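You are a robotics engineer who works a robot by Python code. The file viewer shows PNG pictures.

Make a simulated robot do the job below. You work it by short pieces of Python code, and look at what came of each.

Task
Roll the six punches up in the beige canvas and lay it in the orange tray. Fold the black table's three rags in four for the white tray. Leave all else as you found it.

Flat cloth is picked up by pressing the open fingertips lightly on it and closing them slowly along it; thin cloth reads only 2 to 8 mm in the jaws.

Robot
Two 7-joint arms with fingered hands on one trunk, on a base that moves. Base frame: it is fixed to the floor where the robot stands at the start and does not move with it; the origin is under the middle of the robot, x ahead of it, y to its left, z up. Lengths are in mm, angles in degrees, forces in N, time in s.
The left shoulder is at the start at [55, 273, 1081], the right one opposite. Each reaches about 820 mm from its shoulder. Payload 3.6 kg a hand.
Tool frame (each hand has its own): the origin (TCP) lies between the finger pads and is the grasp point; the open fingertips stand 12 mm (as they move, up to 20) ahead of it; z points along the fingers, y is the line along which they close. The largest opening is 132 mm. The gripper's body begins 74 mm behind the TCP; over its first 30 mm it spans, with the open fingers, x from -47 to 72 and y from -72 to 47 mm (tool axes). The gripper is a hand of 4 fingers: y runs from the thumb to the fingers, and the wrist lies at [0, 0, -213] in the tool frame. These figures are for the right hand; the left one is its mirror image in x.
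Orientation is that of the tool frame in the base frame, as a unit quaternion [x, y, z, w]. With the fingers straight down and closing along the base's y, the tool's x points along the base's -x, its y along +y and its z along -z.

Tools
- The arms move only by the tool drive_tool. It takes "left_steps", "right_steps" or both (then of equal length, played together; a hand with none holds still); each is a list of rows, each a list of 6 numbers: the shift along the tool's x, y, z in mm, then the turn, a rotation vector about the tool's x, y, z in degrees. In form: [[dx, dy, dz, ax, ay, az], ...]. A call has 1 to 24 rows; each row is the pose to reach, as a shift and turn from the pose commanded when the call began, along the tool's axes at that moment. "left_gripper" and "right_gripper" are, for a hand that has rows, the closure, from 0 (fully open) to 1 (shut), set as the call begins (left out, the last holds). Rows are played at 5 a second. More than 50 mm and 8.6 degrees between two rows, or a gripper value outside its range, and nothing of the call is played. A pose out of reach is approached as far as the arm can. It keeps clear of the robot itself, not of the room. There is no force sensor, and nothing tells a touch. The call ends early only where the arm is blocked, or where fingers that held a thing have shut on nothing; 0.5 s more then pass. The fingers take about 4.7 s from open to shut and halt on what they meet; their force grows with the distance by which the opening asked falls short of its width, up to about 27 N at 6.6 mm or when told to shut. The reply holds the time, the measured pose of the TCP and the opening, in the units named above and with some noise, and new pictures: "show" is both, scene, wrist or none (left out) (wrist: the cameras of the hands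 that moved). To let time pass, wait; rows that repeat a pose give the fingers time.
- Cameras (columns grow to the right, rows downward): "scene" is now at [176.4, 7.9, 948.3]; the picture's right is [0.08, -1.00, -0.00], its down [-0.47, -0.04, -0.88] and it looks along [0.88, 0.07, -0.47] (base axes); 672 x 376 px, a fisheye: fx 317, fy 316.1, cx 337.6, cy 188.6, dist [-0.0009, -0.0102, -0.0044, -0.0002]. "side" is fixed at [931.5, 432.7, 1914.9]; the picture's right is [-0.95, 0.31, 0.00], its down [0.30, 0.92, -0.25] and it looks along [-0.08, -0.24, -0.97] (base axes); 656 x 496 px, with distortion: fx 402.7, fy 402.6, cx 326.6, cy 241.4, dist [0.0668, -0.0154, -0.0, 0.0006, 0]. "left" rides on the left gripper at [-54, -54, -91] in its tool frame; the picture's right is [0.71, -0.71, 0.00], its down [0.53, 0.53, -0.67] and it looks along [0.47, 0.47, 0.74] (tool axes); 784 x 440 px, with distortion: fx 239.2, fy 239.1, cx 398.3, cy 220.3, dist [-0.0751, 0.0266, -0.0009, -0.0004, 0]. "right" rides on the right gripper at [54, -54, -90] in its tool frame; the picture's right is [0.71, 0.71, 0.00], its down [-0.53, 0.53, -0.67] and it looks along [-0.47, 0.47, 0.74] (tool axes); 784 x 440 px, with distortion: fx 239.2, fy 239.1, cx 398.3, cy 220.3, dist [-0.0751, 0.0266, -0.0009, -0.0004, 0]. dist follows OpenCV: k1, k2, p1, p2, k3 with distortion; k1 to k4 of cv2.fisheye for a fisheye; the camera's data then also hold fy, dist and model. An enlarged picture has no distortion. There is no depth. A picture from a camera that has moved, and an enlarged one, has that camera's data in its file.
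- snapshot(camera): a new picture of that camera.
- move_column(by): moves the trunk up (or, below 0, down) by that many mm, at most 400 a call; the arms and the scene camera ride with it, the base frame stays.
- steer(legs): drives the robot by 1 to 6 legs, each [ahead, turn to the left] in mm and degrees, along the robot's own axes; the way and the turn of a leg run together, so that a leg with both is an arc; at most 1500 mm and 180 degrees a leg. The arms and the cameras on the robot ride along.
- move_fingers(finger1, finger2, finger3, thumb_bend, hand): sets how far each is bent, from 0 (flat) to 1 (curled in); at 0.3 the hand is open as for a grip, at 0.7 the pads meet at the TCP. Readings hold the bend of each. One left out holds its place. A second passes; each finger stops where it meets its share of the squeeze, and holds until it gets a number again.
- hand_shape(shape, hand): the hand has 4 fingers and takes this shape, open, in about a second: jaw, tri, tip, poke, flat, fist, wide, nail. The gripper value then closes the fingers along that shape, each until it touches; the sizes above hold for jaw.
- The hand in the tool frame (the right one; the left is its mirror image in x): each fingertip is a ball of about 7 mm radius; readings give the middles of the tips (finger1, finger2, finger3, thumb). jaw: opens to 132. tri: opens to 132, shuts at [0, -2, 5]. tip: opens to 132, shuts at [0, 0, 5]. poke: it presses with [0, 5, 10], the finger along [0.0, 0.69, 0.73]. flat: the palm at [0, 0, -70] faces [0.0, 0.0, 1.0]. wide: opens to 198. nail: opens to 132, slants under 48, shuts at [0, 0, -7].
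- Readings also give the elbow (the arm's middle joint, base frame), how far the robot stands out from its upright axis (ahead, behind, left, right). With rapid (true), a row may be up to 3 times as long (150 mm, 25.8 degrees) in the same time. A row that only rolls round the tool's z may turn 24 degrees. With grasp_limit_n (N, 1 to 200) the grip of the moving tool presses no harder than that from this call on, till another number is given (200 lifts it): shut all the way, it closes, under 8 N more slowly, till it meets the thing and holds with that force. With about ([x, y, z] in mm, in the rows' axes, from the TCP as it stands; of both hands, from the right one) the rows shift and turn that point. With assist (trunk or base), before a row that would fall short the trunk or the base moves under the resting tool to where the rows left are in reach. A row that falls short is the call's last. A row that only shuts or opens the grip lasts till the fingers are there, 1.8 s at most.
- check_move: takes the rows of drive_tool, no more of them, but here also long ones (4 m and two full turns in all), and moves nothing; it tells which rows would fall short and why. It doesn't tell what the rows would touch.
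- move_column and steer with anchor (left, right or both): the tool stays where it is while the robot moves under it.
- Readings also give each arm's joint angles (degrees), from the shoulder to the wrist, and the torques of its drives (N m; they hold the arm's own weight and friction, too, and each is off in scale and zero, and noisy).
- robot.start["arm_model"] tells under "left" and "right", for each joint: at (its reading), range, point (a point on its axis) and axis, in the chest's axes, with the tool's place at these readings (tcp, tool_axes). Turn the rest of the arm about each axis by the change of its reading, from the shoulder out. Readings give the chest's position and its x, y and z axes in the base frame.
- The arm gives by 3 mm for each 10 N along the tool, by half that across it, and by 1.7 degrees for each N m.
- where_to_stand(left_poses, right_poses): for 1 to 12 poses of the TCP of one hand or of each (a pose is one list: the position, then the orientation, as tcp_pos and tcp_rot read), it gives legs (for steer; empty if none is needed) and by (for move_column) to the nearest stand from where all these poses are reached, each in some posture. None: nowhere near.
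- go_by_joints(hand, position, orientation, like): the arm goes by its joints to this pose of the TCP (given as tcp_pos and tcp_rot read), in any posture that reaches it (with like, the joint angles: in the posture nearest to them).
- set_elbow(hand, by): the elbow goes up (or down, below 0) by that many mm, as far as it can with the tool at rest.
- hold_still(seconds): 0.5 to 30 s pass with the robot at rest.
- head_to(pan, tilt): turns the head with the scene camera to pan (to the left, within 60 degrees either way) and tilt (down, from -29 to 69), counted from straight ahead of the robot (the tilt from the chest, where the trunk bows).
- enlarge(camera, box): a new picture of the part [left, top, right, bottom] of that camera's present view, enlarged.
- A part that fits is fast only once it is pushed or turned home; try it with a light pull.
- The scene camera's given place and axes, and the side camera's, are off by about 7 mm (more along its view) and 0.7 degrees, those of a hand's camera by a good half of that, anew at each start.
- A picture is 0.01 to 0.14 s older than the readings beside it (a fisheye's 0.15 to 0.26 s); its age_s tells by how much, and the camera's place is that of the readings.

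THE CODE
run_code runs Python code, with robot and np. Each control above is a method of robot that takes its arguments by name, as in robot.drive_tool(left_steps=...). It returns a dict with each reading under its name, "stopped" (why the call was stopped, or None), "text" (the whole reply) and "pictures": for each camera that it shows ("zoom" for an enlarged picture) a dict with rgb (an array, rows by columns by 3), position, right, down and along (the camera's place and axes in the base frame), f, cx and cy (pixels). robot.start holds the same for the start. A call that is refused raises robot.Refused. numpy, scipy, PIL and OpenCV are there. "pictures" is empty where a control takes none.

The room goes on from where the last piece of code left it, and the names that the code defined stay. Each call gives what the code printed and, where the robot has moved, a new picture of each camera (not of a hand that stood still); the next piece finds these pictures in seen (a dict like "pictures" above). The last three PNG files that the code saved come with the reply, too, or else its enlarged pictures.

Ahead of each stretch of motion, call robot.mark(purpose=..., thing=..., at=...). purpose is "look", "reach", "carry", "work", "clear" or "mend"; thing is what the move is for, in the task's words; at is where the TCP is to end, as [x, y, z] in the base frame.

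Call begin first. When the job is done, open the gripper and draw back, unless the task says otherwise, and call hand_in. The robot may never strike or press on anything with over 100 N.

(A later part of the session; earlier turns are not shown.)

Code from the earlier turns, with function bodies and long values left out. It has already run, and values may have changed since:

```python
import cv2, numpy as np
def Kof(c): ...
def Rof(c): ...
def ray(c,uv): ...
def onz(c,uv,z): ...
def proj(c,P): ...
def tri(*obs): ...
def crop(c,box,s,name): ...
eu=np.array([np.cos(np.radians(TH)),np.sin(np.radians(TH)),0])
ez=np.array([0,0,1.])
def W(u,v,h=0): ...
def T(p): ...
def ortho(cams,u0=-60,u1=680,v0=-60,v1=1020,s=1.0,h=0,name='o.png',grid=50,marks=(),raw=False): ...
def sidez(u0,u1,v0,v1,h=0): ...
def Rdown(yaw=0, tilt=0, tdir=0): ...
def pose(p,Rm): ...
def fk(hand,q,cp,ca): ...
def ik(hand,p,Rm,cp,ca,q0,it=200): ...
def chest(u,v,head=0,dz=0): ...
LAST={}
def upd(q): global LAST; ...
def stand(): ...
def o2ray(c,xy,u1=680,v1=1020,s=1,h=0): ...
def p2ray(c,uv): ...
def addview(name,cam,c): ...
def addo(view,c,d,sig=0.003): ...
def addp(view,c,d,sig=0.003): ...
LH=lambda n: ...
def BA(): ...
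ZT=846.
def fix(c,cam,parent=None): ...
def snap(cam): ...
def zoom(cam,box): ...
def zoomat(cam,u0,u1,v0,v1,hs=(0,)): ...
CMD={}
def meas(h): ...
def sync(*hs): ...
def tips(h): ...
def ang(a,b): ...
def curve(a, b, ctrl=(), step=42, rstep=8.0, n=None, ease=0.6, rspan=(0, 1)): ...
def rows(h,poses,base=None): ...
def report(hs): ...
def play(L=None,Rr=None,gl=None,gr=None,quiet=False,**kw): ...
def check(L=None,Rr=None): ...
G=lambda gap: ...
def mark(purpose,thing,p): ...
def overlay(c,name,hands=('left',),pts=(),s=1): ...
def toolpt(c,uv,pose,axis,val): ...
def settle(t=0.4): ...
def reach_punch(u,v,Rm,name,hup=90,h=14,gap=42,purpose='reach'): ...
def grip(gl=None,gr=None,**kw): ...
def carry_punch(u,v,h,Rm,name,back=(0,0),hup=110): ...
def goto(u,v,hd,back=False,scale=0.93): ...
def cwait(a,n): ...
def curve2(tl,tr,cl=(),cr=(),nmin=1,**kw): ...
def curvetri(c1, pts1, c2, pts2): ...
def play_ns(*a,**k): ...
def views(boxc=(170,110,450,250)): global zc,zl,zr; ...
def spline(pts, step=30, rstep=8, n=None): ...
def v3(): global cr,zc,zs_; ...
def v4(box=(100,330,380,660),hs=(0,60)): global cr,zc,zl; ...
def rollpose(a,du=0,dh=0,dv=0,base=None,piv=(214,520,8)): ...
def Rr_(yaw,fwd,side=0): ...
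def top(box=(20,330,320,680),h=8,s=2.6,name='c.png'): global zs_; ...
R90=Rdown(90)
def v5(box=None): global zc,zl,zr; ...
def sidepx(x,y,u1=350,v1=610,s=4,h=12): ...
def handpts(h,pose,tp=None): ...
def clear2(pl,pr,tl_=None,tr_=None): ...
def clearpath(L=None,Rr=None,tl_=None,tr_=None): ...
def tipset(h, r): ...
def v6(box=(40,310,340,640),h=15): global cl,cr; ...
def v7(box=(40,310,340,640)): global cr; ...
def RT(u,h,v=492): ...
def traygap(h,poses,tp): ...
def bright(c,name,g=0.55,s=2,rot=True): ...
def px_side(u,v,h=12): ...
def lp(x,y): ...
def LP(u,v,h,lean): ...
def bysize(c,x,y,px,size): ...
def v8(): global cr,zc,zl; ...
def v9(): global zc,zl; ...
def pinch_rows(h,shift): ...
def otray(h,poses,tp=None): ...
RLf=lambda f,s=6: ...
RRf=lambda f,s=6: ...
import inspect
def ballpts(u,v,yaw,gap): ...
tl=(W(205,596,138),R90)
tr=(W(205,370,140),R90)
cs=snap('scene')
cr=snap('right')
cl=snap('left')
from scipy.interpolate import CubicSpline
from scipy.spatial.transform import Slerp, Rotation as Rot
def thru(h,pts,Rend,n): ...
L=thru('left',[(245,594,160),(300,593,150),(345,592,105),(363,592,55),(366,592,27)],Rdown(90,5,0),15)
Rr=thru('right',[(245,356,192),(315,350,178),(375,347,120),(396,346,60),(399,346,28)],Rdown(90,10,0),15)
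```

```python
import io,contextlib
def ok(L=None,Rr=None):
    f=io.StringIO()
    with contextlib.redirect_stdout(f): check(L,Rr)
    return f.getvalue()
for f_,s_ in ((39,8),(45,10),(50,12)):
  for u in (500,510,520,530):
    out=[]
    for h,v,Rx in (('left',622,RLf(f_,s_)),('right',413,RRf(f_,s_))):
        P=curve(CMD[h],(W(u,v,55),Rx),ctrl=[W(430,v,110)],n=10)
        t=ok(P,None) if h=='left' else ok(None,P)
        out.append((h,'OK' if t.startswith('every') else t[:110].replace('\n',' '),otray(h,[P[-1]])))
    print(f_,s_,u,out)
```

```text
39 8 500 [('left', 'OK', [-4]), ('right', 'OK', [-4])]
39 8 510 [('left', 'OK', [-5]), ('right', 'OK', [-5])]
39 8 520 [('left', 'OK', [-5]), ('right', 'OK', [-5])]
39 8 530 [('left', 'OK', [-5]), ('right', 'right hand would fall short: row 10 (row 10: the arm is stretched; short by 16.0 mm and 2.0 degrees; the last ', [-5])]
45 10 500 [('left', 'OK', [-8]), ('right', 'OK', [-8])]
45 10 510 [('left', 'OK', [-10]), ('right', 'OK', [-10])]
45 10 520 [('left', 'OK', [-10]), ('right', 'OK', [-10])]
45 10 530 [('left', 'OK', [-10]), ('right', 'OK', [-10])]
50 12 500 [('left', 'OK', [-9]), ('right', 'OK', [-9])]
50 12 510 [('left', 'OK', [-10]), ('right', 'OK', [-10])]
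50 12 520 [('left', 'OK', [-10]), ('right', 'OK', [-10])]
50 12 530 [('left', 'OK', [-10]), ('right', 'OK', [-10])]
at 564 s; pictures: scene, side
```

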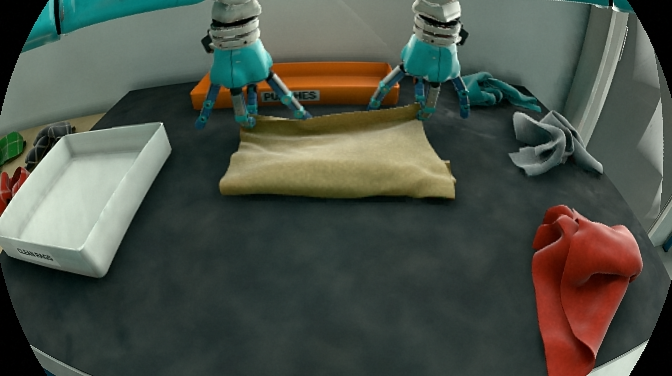

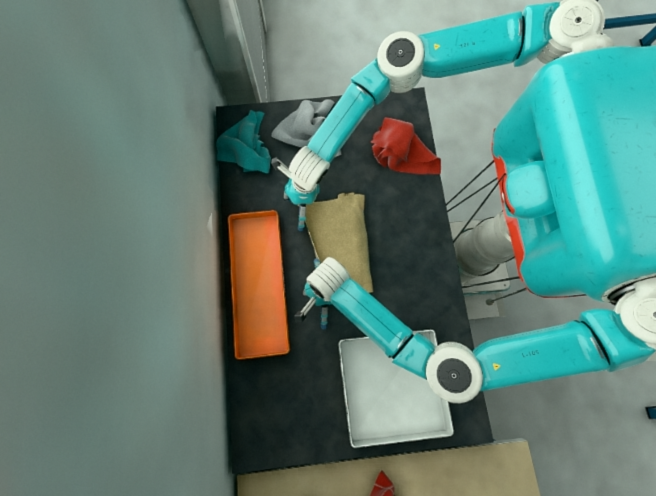

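```python
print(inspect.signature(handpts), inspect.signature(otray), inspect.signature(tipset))
for f_,s_ in ((28,10),(32,10),(35,10),(39,8),(32,4)):
  for u,hh in ((505,58),(515,58),(505,66),(515,66)):
    out=[]
    for h,v,Rx in (('left',622,RLf(f_,s_)),('right',413,RRf(f_,s_))):
        P=curve(CMD[h],(W(u,v,hh),Rx),ctrl=[W(430,v,110)],n=10)
        t=ok(P,None) if h=='left' else ok(None,P)
        out.append((h,'OK' if t.startswith('every') else t[t.find('short by'):][:18],otray(h,[P[-1]])))
    print(f_,s_,u,hh,out)
try:
    hp=handpts('right',(W(510,413,58),RRf(35,10)),tipset('right',[78,9,78,9]))
    print(type(hp),len(hp)); print(hp[:3])
except Exception as e: print('err',e)
```

```text
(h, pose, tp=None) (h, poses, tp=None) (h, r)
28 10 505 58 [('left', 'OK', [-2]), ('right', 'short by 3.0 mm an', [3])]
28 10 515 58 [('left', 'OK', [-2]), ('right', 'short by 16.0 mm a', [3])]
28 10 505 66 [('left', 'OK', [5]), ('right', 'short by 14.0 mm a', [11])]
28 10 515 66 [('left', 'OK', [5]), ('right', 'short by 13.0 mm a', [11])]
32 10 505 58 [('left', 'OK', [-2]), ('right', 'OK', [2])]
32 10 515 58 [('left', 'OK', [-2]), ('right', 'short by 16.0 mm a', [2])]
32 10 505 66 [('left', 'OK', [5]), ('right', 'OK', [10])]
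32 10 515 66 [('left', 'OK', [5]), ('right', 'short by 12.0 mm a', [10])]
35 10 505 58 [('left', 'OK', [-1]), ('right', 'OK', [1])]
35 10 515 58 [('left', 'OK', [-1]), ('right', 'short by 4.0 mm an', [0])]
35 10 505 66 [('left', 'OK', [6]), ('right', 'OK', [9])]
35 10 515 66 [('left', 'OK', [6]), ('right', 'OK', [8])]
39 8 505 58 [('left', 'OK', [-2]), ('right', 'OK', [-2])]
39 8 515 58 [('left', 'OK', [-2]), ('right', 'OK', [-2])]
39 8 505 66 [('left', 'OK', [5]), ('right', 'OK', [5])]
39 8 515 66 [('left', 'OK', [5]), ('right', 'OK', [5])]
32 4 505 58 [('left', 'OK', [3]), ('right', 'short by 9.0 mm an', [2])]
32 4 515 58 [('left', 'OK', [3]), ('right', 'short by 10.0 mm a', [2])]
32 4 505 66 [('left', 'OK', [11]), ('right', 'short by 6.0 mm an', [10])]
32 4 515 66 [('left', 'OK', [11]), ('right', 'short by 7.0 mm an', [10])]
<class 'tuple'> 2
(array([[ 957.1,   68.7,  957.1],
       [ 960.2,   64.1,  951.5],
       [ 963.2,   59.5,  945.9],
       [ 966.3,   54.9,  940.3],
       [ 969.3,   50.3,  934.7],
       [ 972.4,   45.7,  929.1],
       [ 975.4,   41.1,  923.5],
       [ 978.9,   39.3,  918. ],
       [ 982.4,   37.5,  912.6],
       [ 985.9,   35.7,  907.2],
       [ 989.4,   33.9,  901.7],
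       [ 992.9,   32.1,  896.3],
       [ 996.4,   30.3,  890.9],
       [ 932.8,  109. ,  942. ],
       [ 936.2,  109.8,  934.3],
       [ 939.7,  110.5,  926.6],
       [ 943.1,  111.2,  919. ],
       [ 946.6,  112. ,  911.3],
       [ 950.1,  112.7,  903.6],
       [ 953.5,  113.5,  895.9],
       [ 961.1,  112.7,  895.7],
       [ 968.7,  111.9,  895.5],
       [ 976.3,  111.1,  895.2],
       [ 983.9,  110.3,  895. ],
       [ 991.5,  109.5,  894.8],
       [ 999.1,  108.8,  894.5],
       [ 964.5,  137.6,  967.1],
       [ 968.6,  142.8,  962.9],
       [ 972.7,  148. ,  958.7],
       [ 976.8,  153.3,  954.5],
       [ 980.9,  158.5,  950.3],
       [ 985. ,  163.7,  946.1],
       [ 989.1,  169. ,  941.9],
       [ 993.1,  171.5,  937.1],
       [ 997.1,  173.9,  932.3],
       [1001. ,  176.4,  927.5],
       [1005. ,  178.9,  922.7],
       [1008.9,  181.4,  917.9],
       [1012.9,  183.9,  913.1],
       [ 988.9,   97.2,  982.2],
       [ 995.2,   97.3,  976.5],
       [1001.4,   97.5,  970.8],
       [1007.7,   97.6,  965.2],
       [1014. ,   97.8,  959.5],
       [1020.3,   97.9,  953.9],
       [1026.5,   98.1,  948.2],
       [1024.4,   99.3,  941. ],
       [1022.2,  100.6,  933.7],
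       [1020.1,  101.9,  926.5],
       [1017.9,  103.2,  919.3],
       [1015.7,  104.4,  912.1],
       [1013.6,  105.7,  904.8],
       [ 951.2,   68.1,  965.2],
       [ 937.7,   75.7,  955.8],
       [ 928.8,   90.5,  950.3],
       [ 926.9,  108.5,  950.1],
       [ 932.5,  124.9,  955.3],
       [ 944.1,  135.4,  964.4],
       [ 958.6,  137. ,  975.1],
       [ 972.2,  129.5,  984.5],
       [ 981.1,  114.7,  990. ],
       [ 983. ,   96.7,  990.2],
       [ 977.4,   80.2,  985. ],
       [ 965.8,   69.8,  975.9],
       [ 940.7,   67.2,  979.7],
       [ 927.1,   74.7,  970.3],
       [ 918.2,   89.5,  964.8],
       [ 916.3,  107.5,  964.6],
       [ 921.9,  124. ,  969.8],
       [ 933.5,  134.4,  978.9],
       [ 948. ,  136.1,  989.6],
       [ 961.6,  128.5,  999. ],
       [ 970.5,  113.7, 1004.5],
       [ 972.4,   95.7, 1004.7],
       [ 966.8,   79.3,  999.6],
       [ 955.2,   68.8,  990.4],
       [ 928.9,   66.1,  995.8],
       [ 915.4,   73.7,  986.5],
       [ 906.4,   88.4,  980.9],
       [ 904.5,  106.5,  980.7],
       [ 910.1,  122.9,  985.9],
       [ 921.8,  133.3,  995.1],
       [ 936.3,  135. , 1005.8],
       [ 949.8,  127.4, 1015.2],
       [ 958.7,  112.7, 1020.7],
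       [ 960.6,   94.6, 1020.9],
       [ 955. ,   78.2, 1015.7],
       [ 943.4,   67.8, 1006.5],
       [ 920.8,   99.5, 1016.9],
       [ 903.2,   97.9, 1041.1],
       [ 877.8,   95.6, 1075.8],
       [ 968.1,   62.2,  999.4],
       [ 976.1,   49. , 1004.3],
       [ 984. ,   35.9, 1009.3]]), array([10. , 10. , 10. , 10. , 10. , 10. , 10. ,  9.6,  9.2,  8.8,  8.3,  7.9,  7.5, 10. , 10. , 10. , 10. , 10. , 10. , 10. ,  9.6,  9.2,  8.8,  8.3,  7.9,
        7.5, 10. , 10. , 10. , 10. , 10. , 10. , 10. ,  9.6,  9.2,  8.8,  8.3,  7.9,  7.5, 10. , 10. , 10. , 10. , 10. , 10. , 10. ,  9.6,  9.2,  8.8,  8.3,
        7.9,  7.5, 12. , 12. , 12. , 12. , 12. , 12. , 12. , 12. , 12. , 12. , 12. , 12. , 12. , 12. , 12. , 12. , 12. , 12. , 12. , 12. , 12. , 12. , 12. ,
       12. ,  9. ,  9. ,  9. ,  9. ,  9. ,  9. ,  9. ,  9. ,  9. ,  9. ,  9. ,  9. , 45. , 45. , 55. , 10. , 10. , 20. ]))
at 564 s; pictures: scene, side
```

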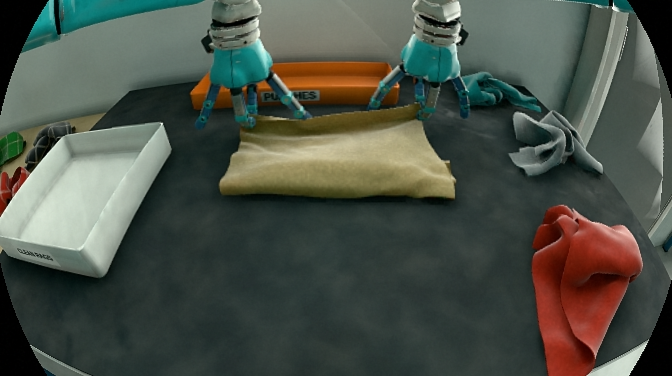

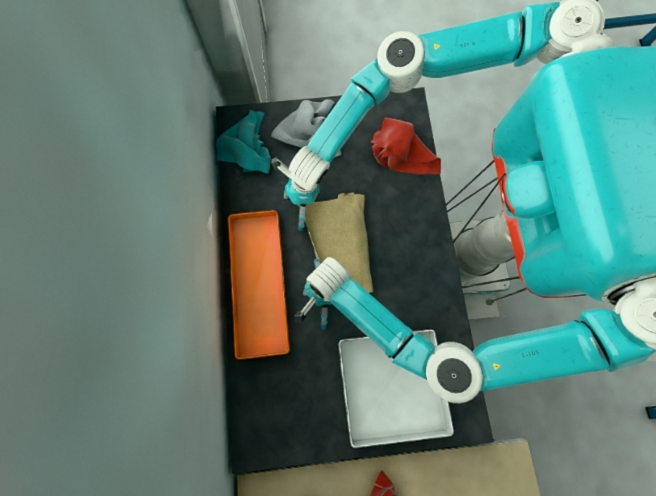

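```python
(p0,Ra),(p1,Rb)=CMD['left'],CMD['right']
mark('clear','beige canvas',W(370,592,60))
L=[(p0+2*eu,Ra),(p0+5*eu,Ra),(p0+8*eu+2*ez,Ra),(p0+9*eu+12*ez,Ra),(p0+6*eu+32*ez,Ra)]
Rr=[(p1+1*eu,Rb),(p1+2*eu,Rb),(p1+3*eu+2*ez,Rb),(p1+3*eu+12*ez,Rb),(p1+32*ez,Rb)]
play(L,Rr,G(30),G(24))
RL7=Rdown(90,7,-90); RR7=Rdown(90,7,90)
tl=(W(264,590,62),RL7); tr=(W(260,350,62),RR7)
mark('reach','canvas roll (both ends)',tl[0])
L,Rr=curve2(tl,tr,cl=[W(330,592,80)],cr=[W(345,346,80)],nmin=11)
play(L,Rr,G(84),G(86))
report(['left','right'])
top(box=(160,460,290,650),h=12,s=2.8,name='c.png')
cl=snap('left'); cr=snap('right')
ortho([cl],190,400,500,660,4.5,12,'a.png',10)
ortho([cr],190,400,290,450,4.5,12,'b.png',10)
```

```text
left tcp [372.5 592.5  59.7] err [0.5 0.5 0.7] rot err 0.2 gap 30.0 tip h [63.  53.3 68.9 56.8] q [  71.   27.  -67.   64. -108.   82.   50.]
right tcp [399.5 346.1  59.8] err [ 0.5  0.1 -0.2] rot err 0.2 gap 24.8 tip h [67.9 51.8 68.6 57.6] q [ 80.  24. -82.  57. -99.  70.  50.]
left tcp [263.8 590.3  62.1] err [-0.2  0.3  0.1] rot err 0.1 gap 84.0 tip h [55.  56.9 83.3 56.2] q [  63.   39.  -64.   95. -105.   84.   65.]
right tcp [260.5 350.1  62.3] err [0.5 0.1 0.3] rot err 0.2 gap 86.4 tip h [58.7 58.2 83.1 57.2] q [ 76.  40. -81.  94. -95.  71.  68.]
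left tcp [263.8 590.3  62.1] err [-0.2  0.3  0.1] rot err 0.1 gap 84.0 tip h [55.  56.9 83.3 56.2] q [  63.   39.  -64.   95. -105.   84.   65.]
right tcp [260.5 350.1  62.3] err [0.5 0.1 0.3] rot err 0.2 gap 86.4 tip h [58.7 58.2 83.1 57.2] q [ 76.  40. -81.  94. -95.  71.  68.]
at 568 s; pictures: scene, right, left, side, c.png, a.png, b.png
```

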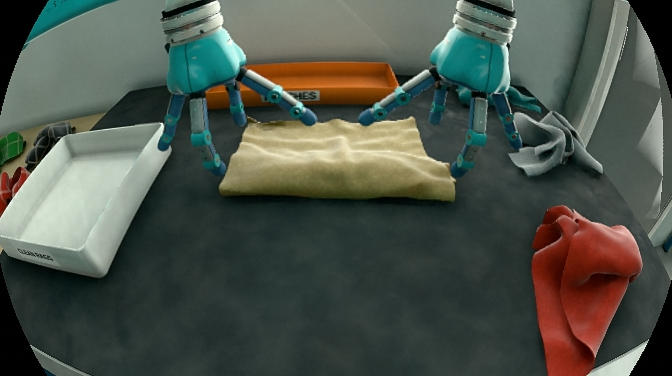

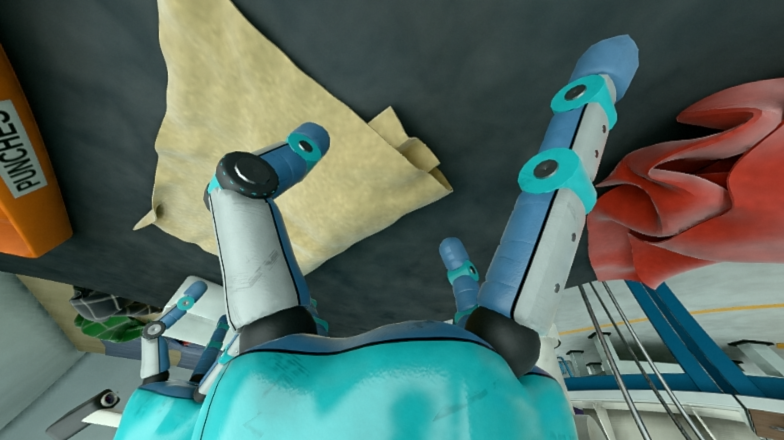

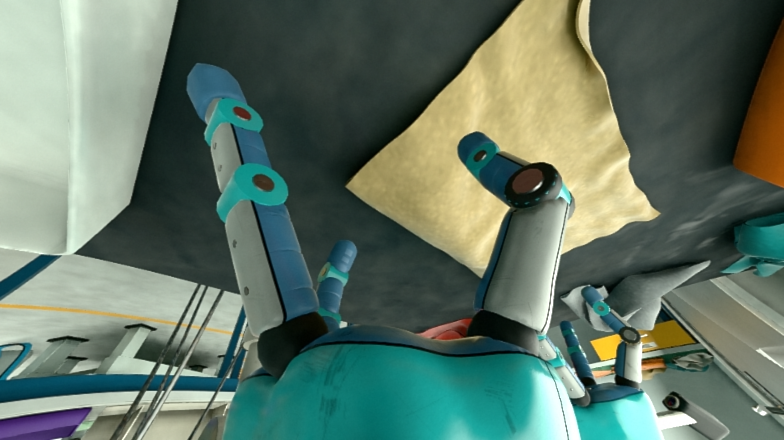

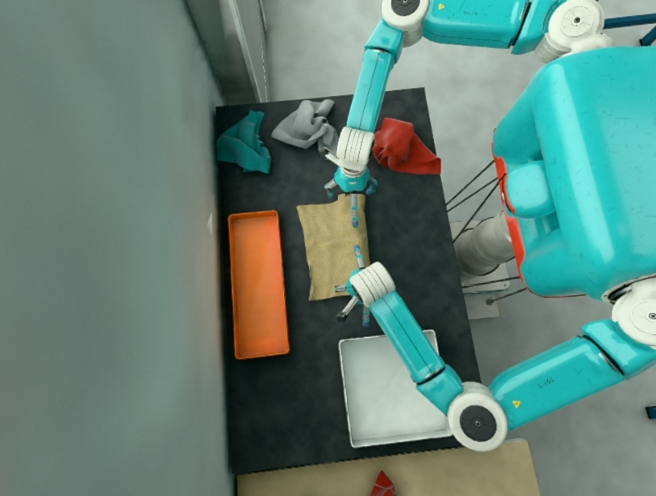

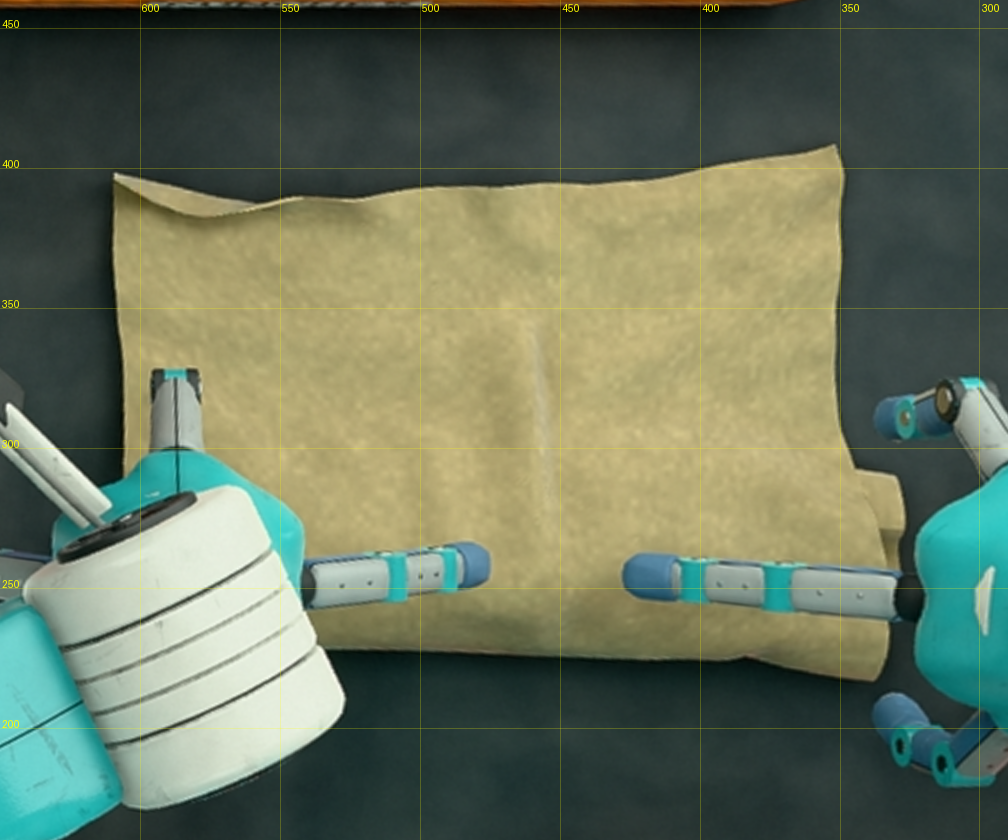

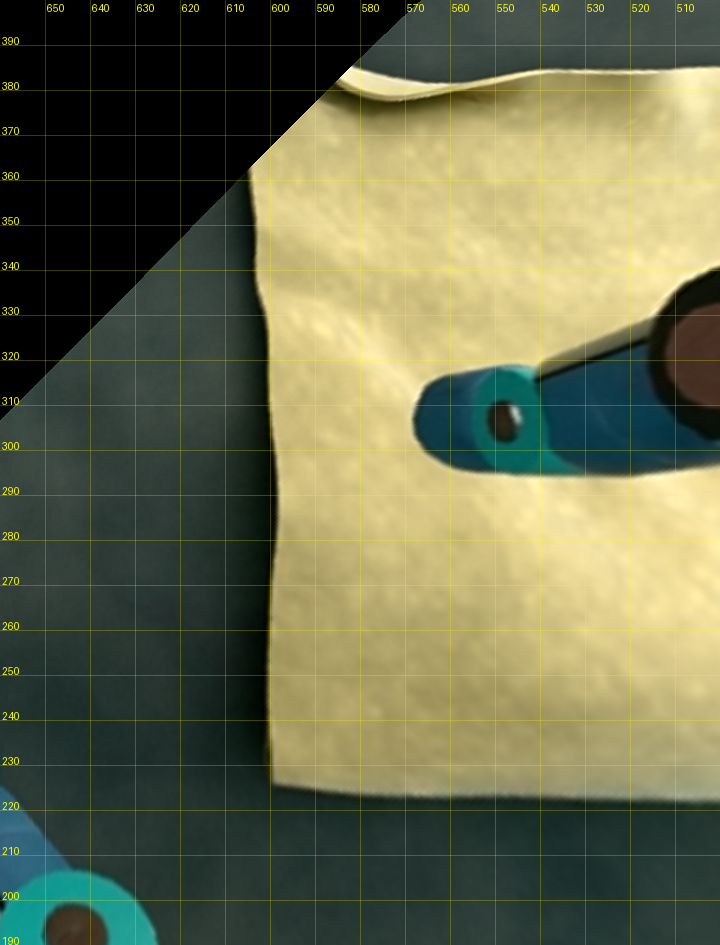

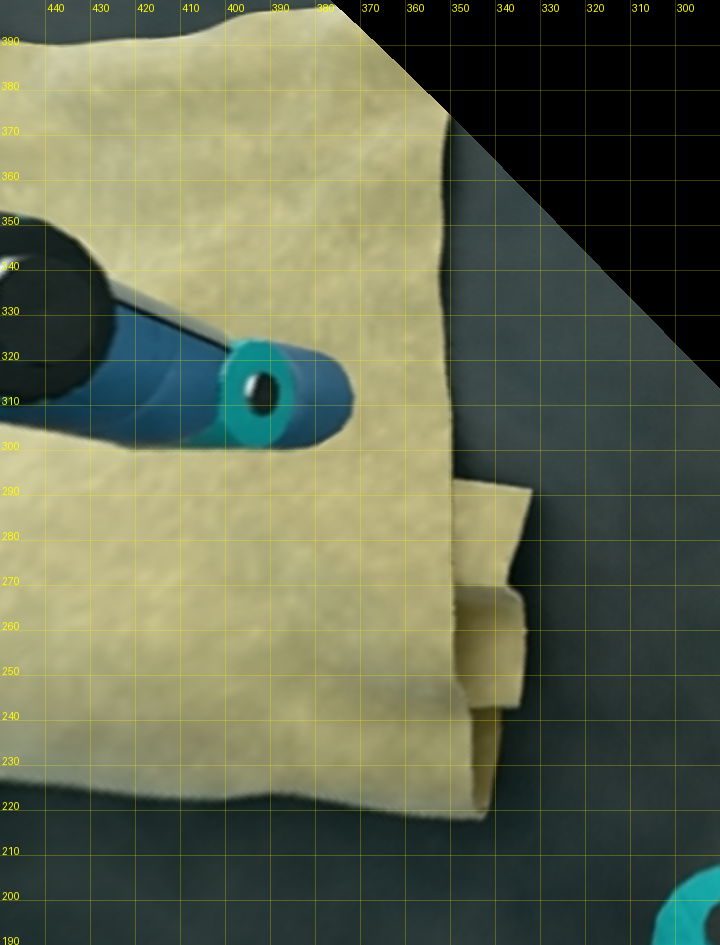

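```python
RLg=Rdown(98,7,-82); RRg=Rdown(98,7,98)
pl=W(260,572,15.3); pr=W(258,364.5,15.3)
mark('reach','canvas roll (both ends)',pl)
L,Rr=curve2((pl,RLg),(pr,RRg),cl=[W(260,573,45)],cr=[W(258,364,45)],nmin=6)
print(clearpath(L,Rr,tipset('left',[96,49,96,49]),tipset('right',[96,49,96,49])))
play(L+[L[-1]],Rr+[Rr[-1]],G(84),G(86))
report(['left','right'])
bright(zoomat('scene',200,330,320,620,(0,40)),'c.png',0.9,1,False)
play([(pl,RLg)]*12,[(pr,RRg)]*12,1.0,1.0)
report(['left','right']); print(LAST['left_fingertips'],LAST['right_fingertips'])
bright(zoom('left',[300,100,590,330]),'a.png',0.8,1,False)
bright(zoom('right',[210,90,500,320]),'b.png',0.8,1,False)
```

```text
[27, 20, 16, 15, 17, 20]
left tcp [260.1 572.5  17.5] err [0.1 0.5 2.2] rot err 0.2 gap 84.0 tip h [10.3 12.4 38.8 11.5] q [  59.   35.  -66.   91. -111.   80.   73.]
right tcp [258.  364.4  16.2] err [-0.  -0.1  0.9] rot err 0.2 gap 86.0 tip h [12.4 12.2 37.2 10.9] q [ 72.  34. -84.  88. -97.  68.  59.]
left tcp [260.1 572.5  17.5] err [0.1 0.5 2.2] rot err 0.2 gap 84.0 tip h [10.3 12.4 38.8 11.5] q [  59.   35.  -66.   91. -111.   80.   73.]
right tcp [258.  364.4  16.2] err [-0.  -0.1  0.9] rot err 0.2 gap 86.0 tip h [12.4 12.2 37.2 10.9] q [ 72.  34. -84.  88. -97.  68.  59.]
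left tcp [261.6 573.   19.7] err [1.6 1.  4.4] rot err 0.4 gap 13.2 tip h [ 9.1 18.2 25.4 16.7] q [  60.   35.  -66.   91. -111.   80.   74.]
right tcp [257.5 364.9  17.3] err [-0.5  0.4  2. ] rot err 0.4 gap 13.2 tip h [ 9.  16.2 31.7 13.2] q [ 72.  34. -84.  88. -98.  68.  59.]
left tcp [261.6 573.   19.7] err [1.6 1.  4.4] rot err 0.4 gap 13.2 tip h [ 9.1 18.2 25.4 16.7] q [  60.   35.  -66.   91. -111.   80.   74.]
right tcp [257.5 364.9  17.3] err [-0.5  0.4  2. ] rot err 0.4 gap 13.2 tip h [ 9.  16.2 31.7 13.2] q [ 72.  34. -84.  88. -98.  68.  59.]
[[-82.0, 0.4, 0.8], [-0.5, 11.9, 1.4], [77.1, -0.2, 3.6], [0.1, -1.8, 3.0]] [[86.9, 0.0, -2.3], [0.2, -12.4, 1.1], [-89.9, -0.3, -3.5], [0.1, -26.0, 4.2]]
at 577 s; pictures: scene, right, left, side, c.png, a.png, b.png
```

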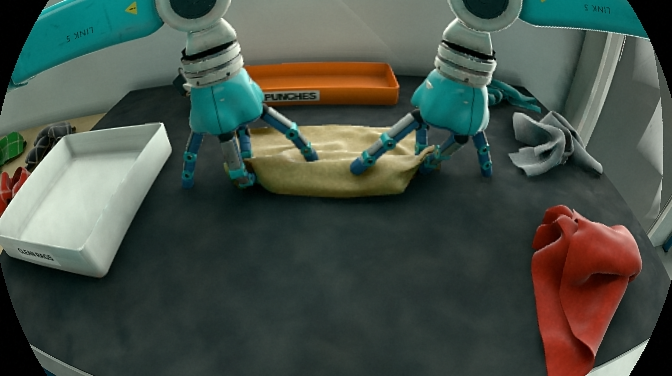

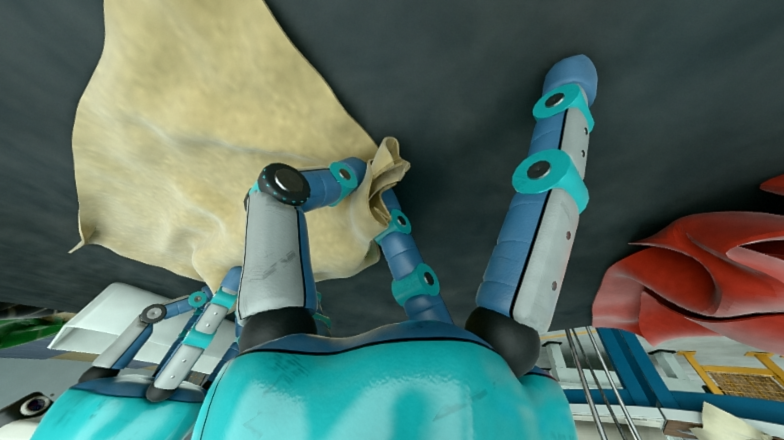

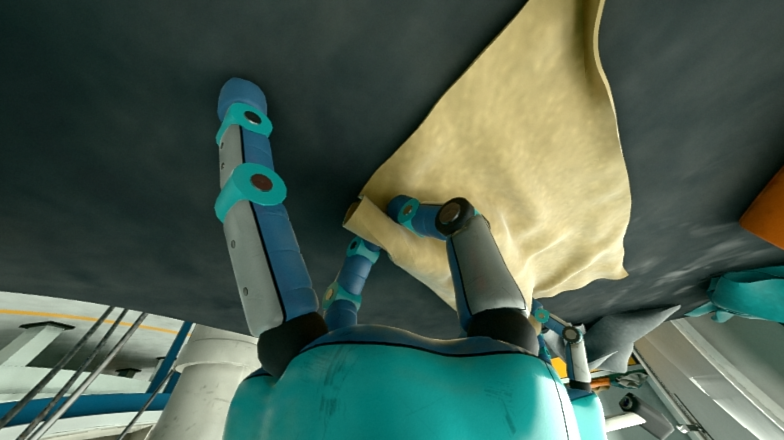

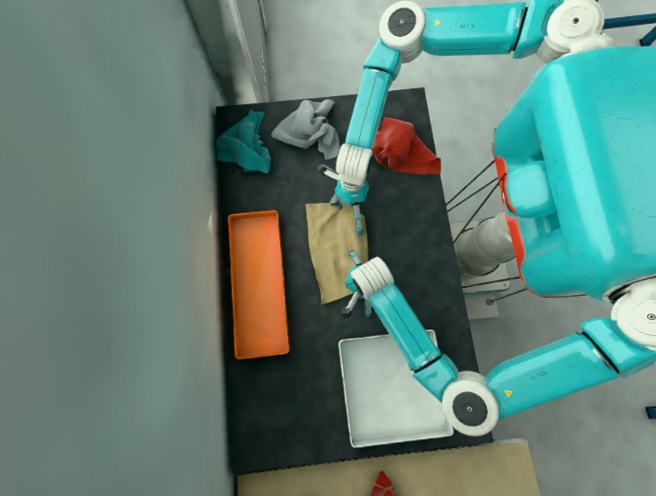

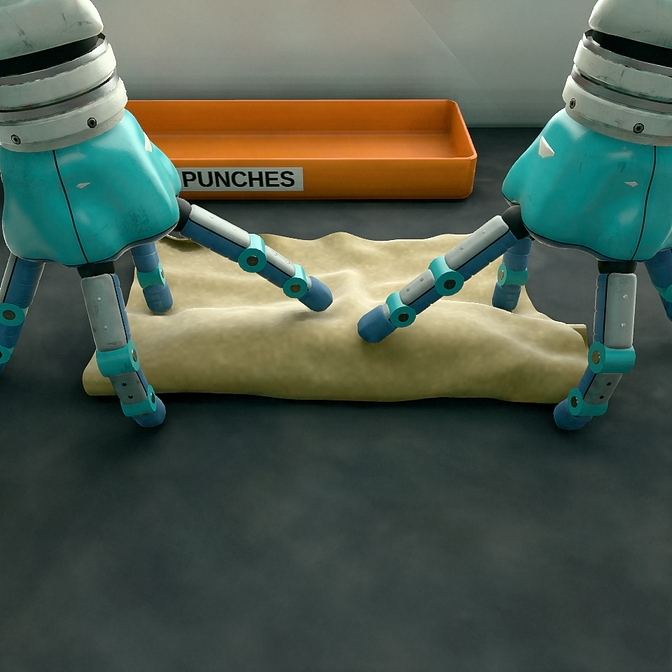

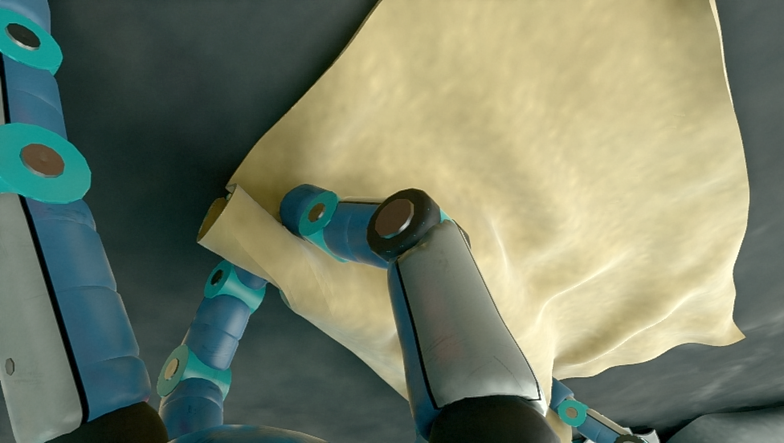

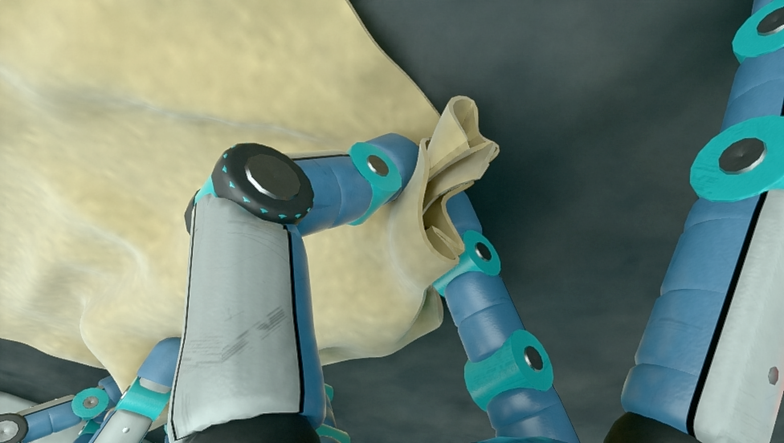

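```python
bright(zoom('left',[335,175,415,245]),'a.png',0.7,1,False)
bright(zoomat('scene',220,300,540,620,(0,45)),'b.png',0.9,1,False)
bright(zoomat('scene',220,310,330,410,(0,45)),'c.png',0.9,1,False)
```

```text
at 577 s; pictures: a.png, b.png, c.png
```

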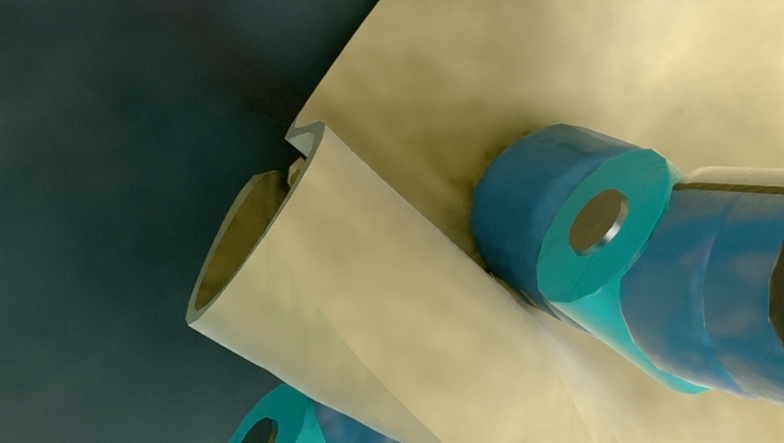

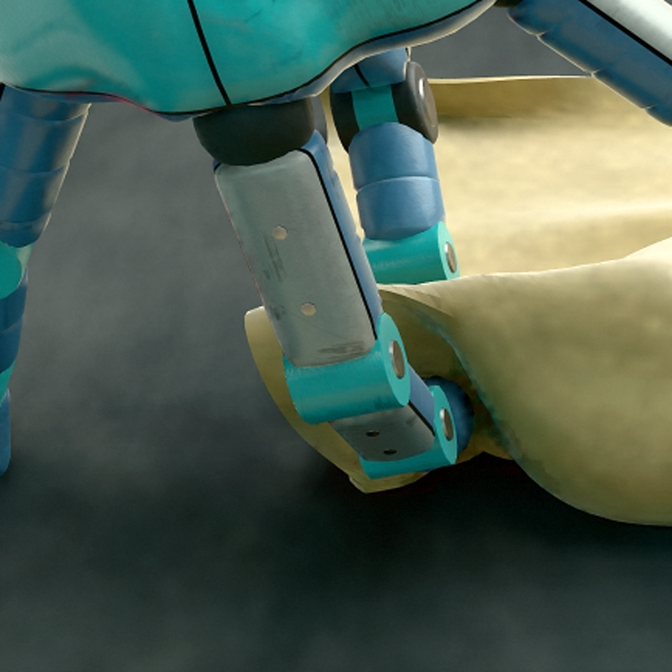

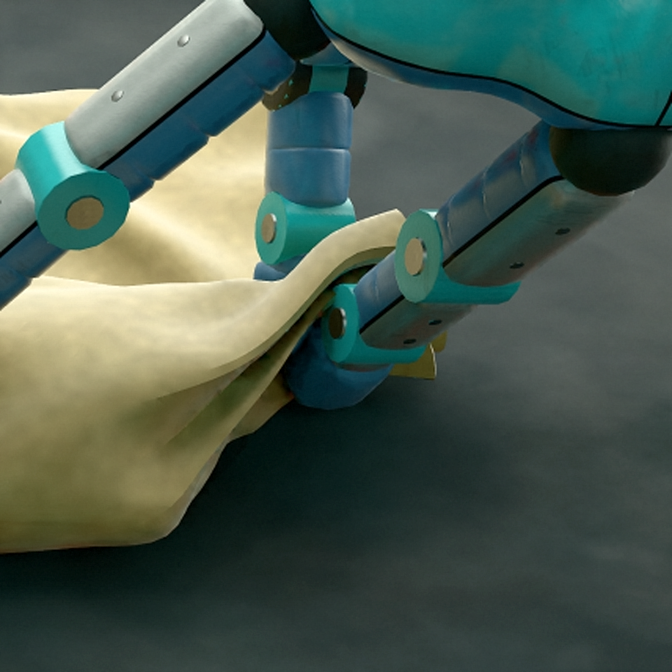

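```python
tl=(W(264,567,68),RLg); tr=(W(248,369.5,68),RRg)
mark('carry','canvas roll (to the orange tray)',W(520,622,58))
n=9
L=[(pl+(tl[0]-pl)*k/n,RLg) for k in range(1,n+1)]; Rr=[(pr+(tr[0]-pr)*k/n,RRg) for k in range(1,n+1)]
print(clearpath(L,Rr))
play_ns(L,Rr)
report(['left','right']); print(LAST['left_fingertips'],LAST['right_fingertips'])
bright(zoomat('scene',220,310,330,610,(0,80)),'c.png',0.9,1,False)
bright(zoom('left',[300,100,650,400]),'a.png',0.8,1,False)
bright(zoom('right',[150,90,500,390]),'b.png',0.8,1,False)
```

```text
[35, 35, 35, 35, 35, 35, 36, 36, 36]
left tcp [264.4 567.   67.4] err [ 0.4 -0.  -0.6] rot err 0.3 gap 10.8 tip h [53.9 65.6 72.8 64.8] q [  64.   36.  -64.   94. -107.   84.   76.]
right tcp [249.  369.5  67.3] err [ 1.  -0.  -0.7] rot err 0.3 gap 12.4 tip h [54.6 64.8 72.6 61.8] q [ 76.  37. -81.  94. -94.  72.  62.]
left tcp [264.4 567.   67.4] err [ 0.4 -0.  -0.6] rot err 0.3 gap 10.8 tip h [53.9 65.6 72.8 64.8] q [  64.   36.  -64.   94. -107.   84.   76.]
right tcp [249.  369.5  67.3] err [ 1.  -0.  -0.7] rot err 0.3 gap 12.4 tip h [54.6 64.8 72.6 61.8] q [ 76.  37. -81.  94. -94.  72.  62.]
[[-75.2, 0.3, 4.2], [0.1, 12.1, 1.8], [75.0, 0.4, 3.9], [0.4, -1.3, 2.7]] [[74.8, -0.2, 3.6], [-0.1, -11.0, 2.5], [-75.9, 0.1, 3.9], [-0.3, -24.9, 5.6]]
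at 580 s; pictures: scene, right, left, side, c.png, a.png, b.png
```

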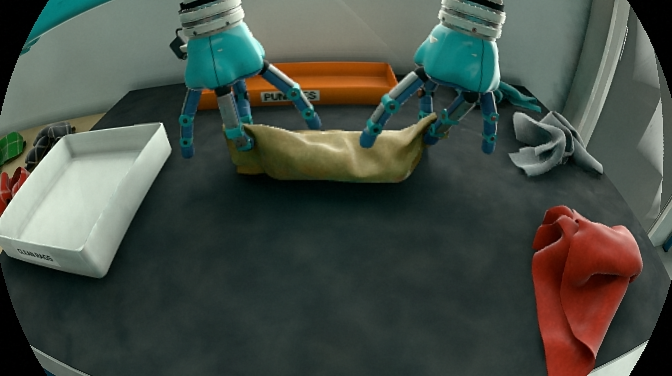

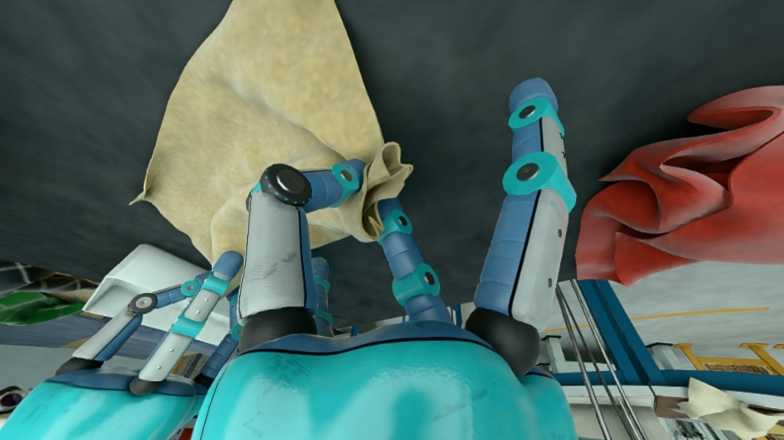

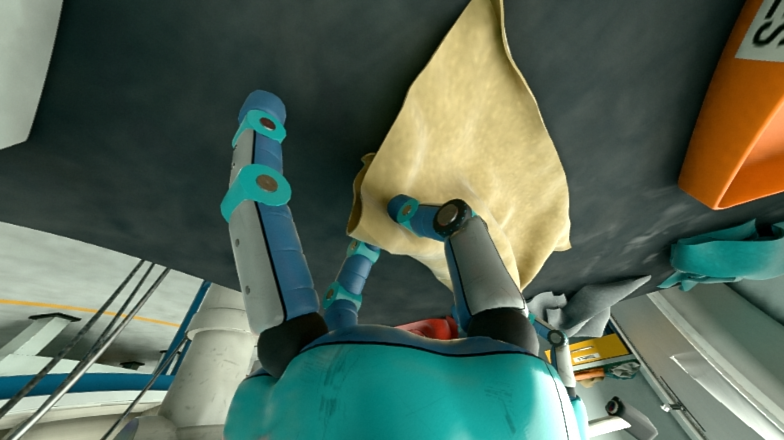

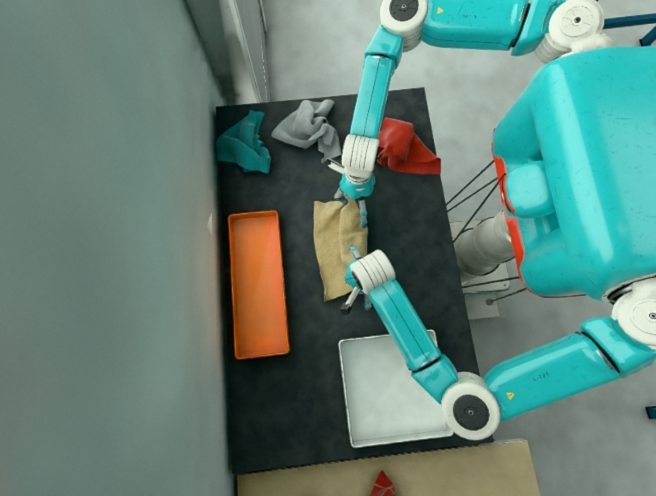

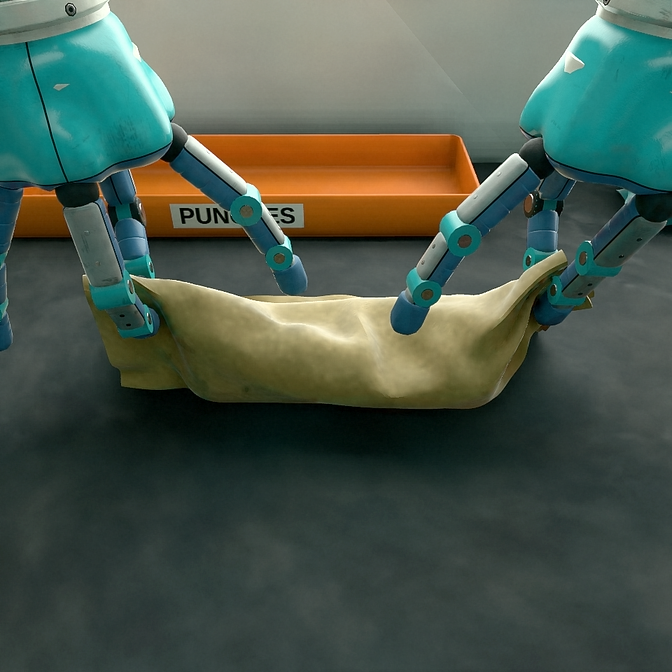

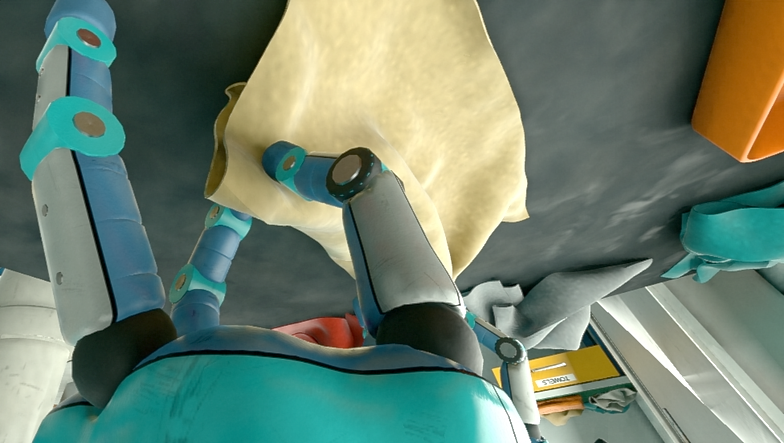

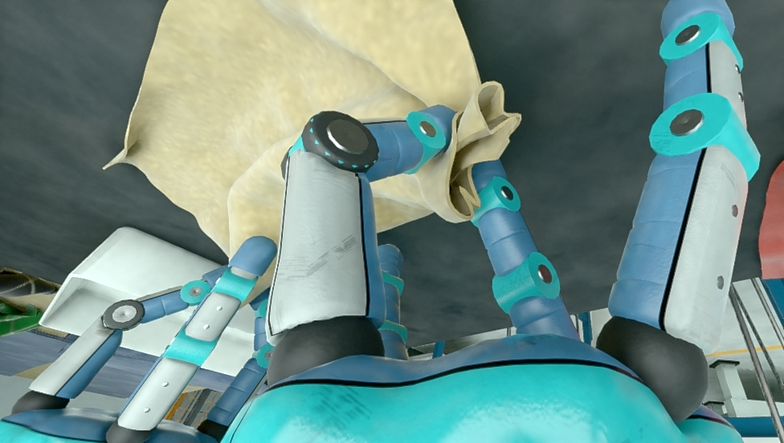

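```python
zl=zoom('left',[330,135,410,255]); bright(zl,'a.png',0.6,1,False)
zs=zoomat('scene',220,310,520,620,(0,80)); bright(zs,'b.png',0.8,1,False)
top(box=(190,400,320,640),h=45,s=3,name='c.png')
for hh in (10,20,30,40):
    print(hh,[np.round(T(onz(seen['scene'],px,ZT+hh))).tolist() for px in ((275,180),(335,182),(402,182),(238,174))])
```

```text
10 [[246.0, 532.0, 10.0], [242.0, 462.0, 10.0], [241.0, 385.0, 10.0], [259.0, 581.0, 10.0]]
20 [[235.0, 529.0, 20.0], [230.0, 462.0, 20.0], [230.0, 388.0, 20.0], [246.0, 576.0, 20.0]]
30 [[223.0, 526.0, 30.0], [219.0, 462.0, 30.0], [218.0, 391.0, 30.0], [234.0, 571.0, 30.0]]
40 [[211.0, 524.0, 40.0], [207.0, 462.0, 40.0], [207.0, 395.0, 40.0], [222.0, 566.0, 40.0]]
at 580 s; pictures: a.png, b.png, c.png
```

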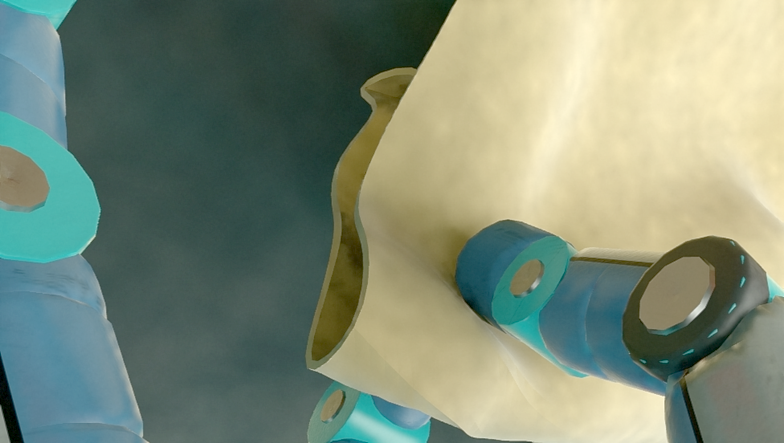

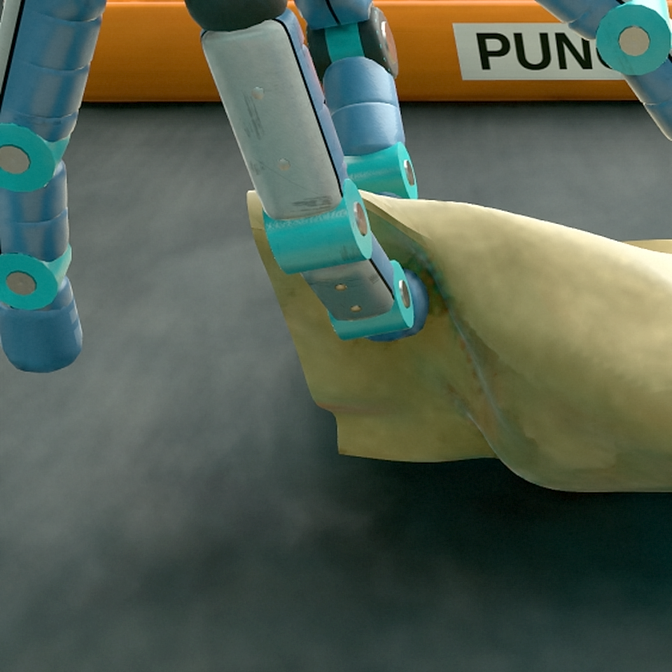

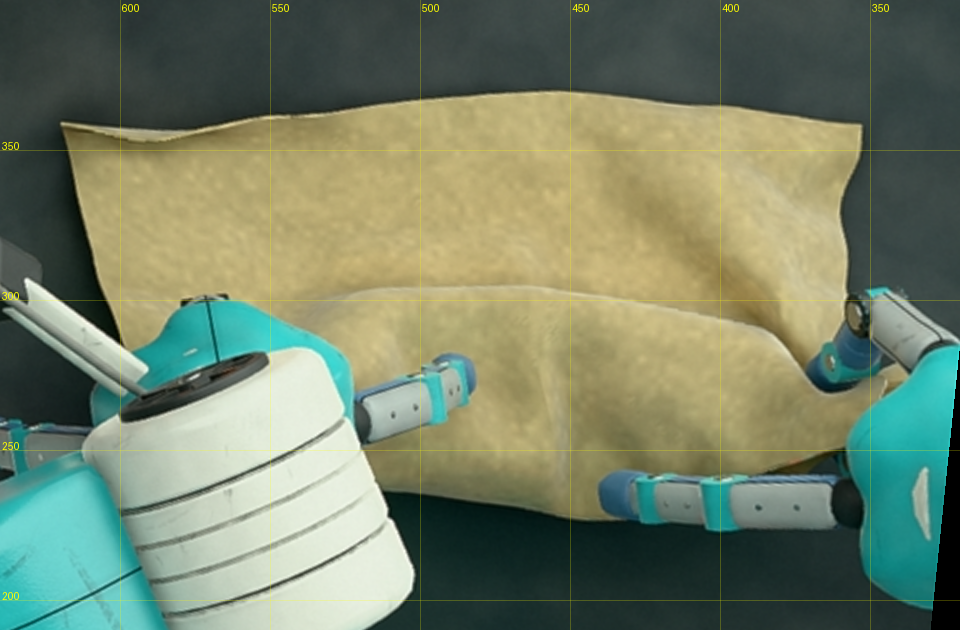

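```python
RLh=Rdown(94,8,-86); RRh=Rdown(94,8,94)
tl=(W(290,579,108),RLh); tr=(W(270,381,108),RRh)
L,Rr=curve2(tl,tr,cl=[W(266,568,95)],cr=[W(249,370,95)],nmin=8,step=10)
print(len(L),clearpath(L,Rr))
play_ns(L,Rr)
report(['left','right']); print(LAST['left_fingertips'],LAST['right_fingertips'])
bright(zoomat('scene',240,330,340,620,(0,120)),'c.png',0.9,1,False)
bright(zoom('left',[300,100,650,400]),'a.png',0.8,1,False)
bright(zoom('right',[150,90,500,390]),'b.png',0.8,1,False)
```

```text
8 [45, 44, 44, 43, 43, 42, 42, 41]
left tcp [290.8 579.5 106.8] err [ 0.8  0.5 -1.2] rot err 0.4 gap 10.8 tip h [ 92.3 105.  113.2 104.2] q [  67.   38.  -61.   90. -102.   87.   67.]
right tcp [271.4 381.6 106.8] err [ 1.4  0.6 -1.2] rot err 0.2 gap 12.4 tip h [ 93.  104.3 113.3 101.2] q [ 80.  36. -78.  90. -90.  75.  64.]
left tcp [290.8 579.5 106.8] err [ 0.8  0.5 -1.2] rot err 0.4 gap 10.8 tip h [ 92.3 105.  113.2 104.2] q [  67.   38.  -61.   90. -102.   87.   67.]
right tcp [271.4 381.6 106.8] err [ 1.4  0.6 -1.2] rot err 0.2 gap 12.4 tip h [ 93.  104.3 113.3 101.2] q [ 80.  36. -78.  90. -90.  75.  64.]
[[-75.2, 0.3, 4.2], [0.1, 12.1, 1.8], [75.0, 0.4, 3.9], [0.4, -1.3, 2.7]] [[74.8, -0.2, 3.6], [-0.1, -11.0, 2.5], [-75.9, 0.1, 3.9], [-0.3, -24.9, 5.6]]
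at 583 s; pictures: scene, right, left, side, c.png, a.png, b.png
```

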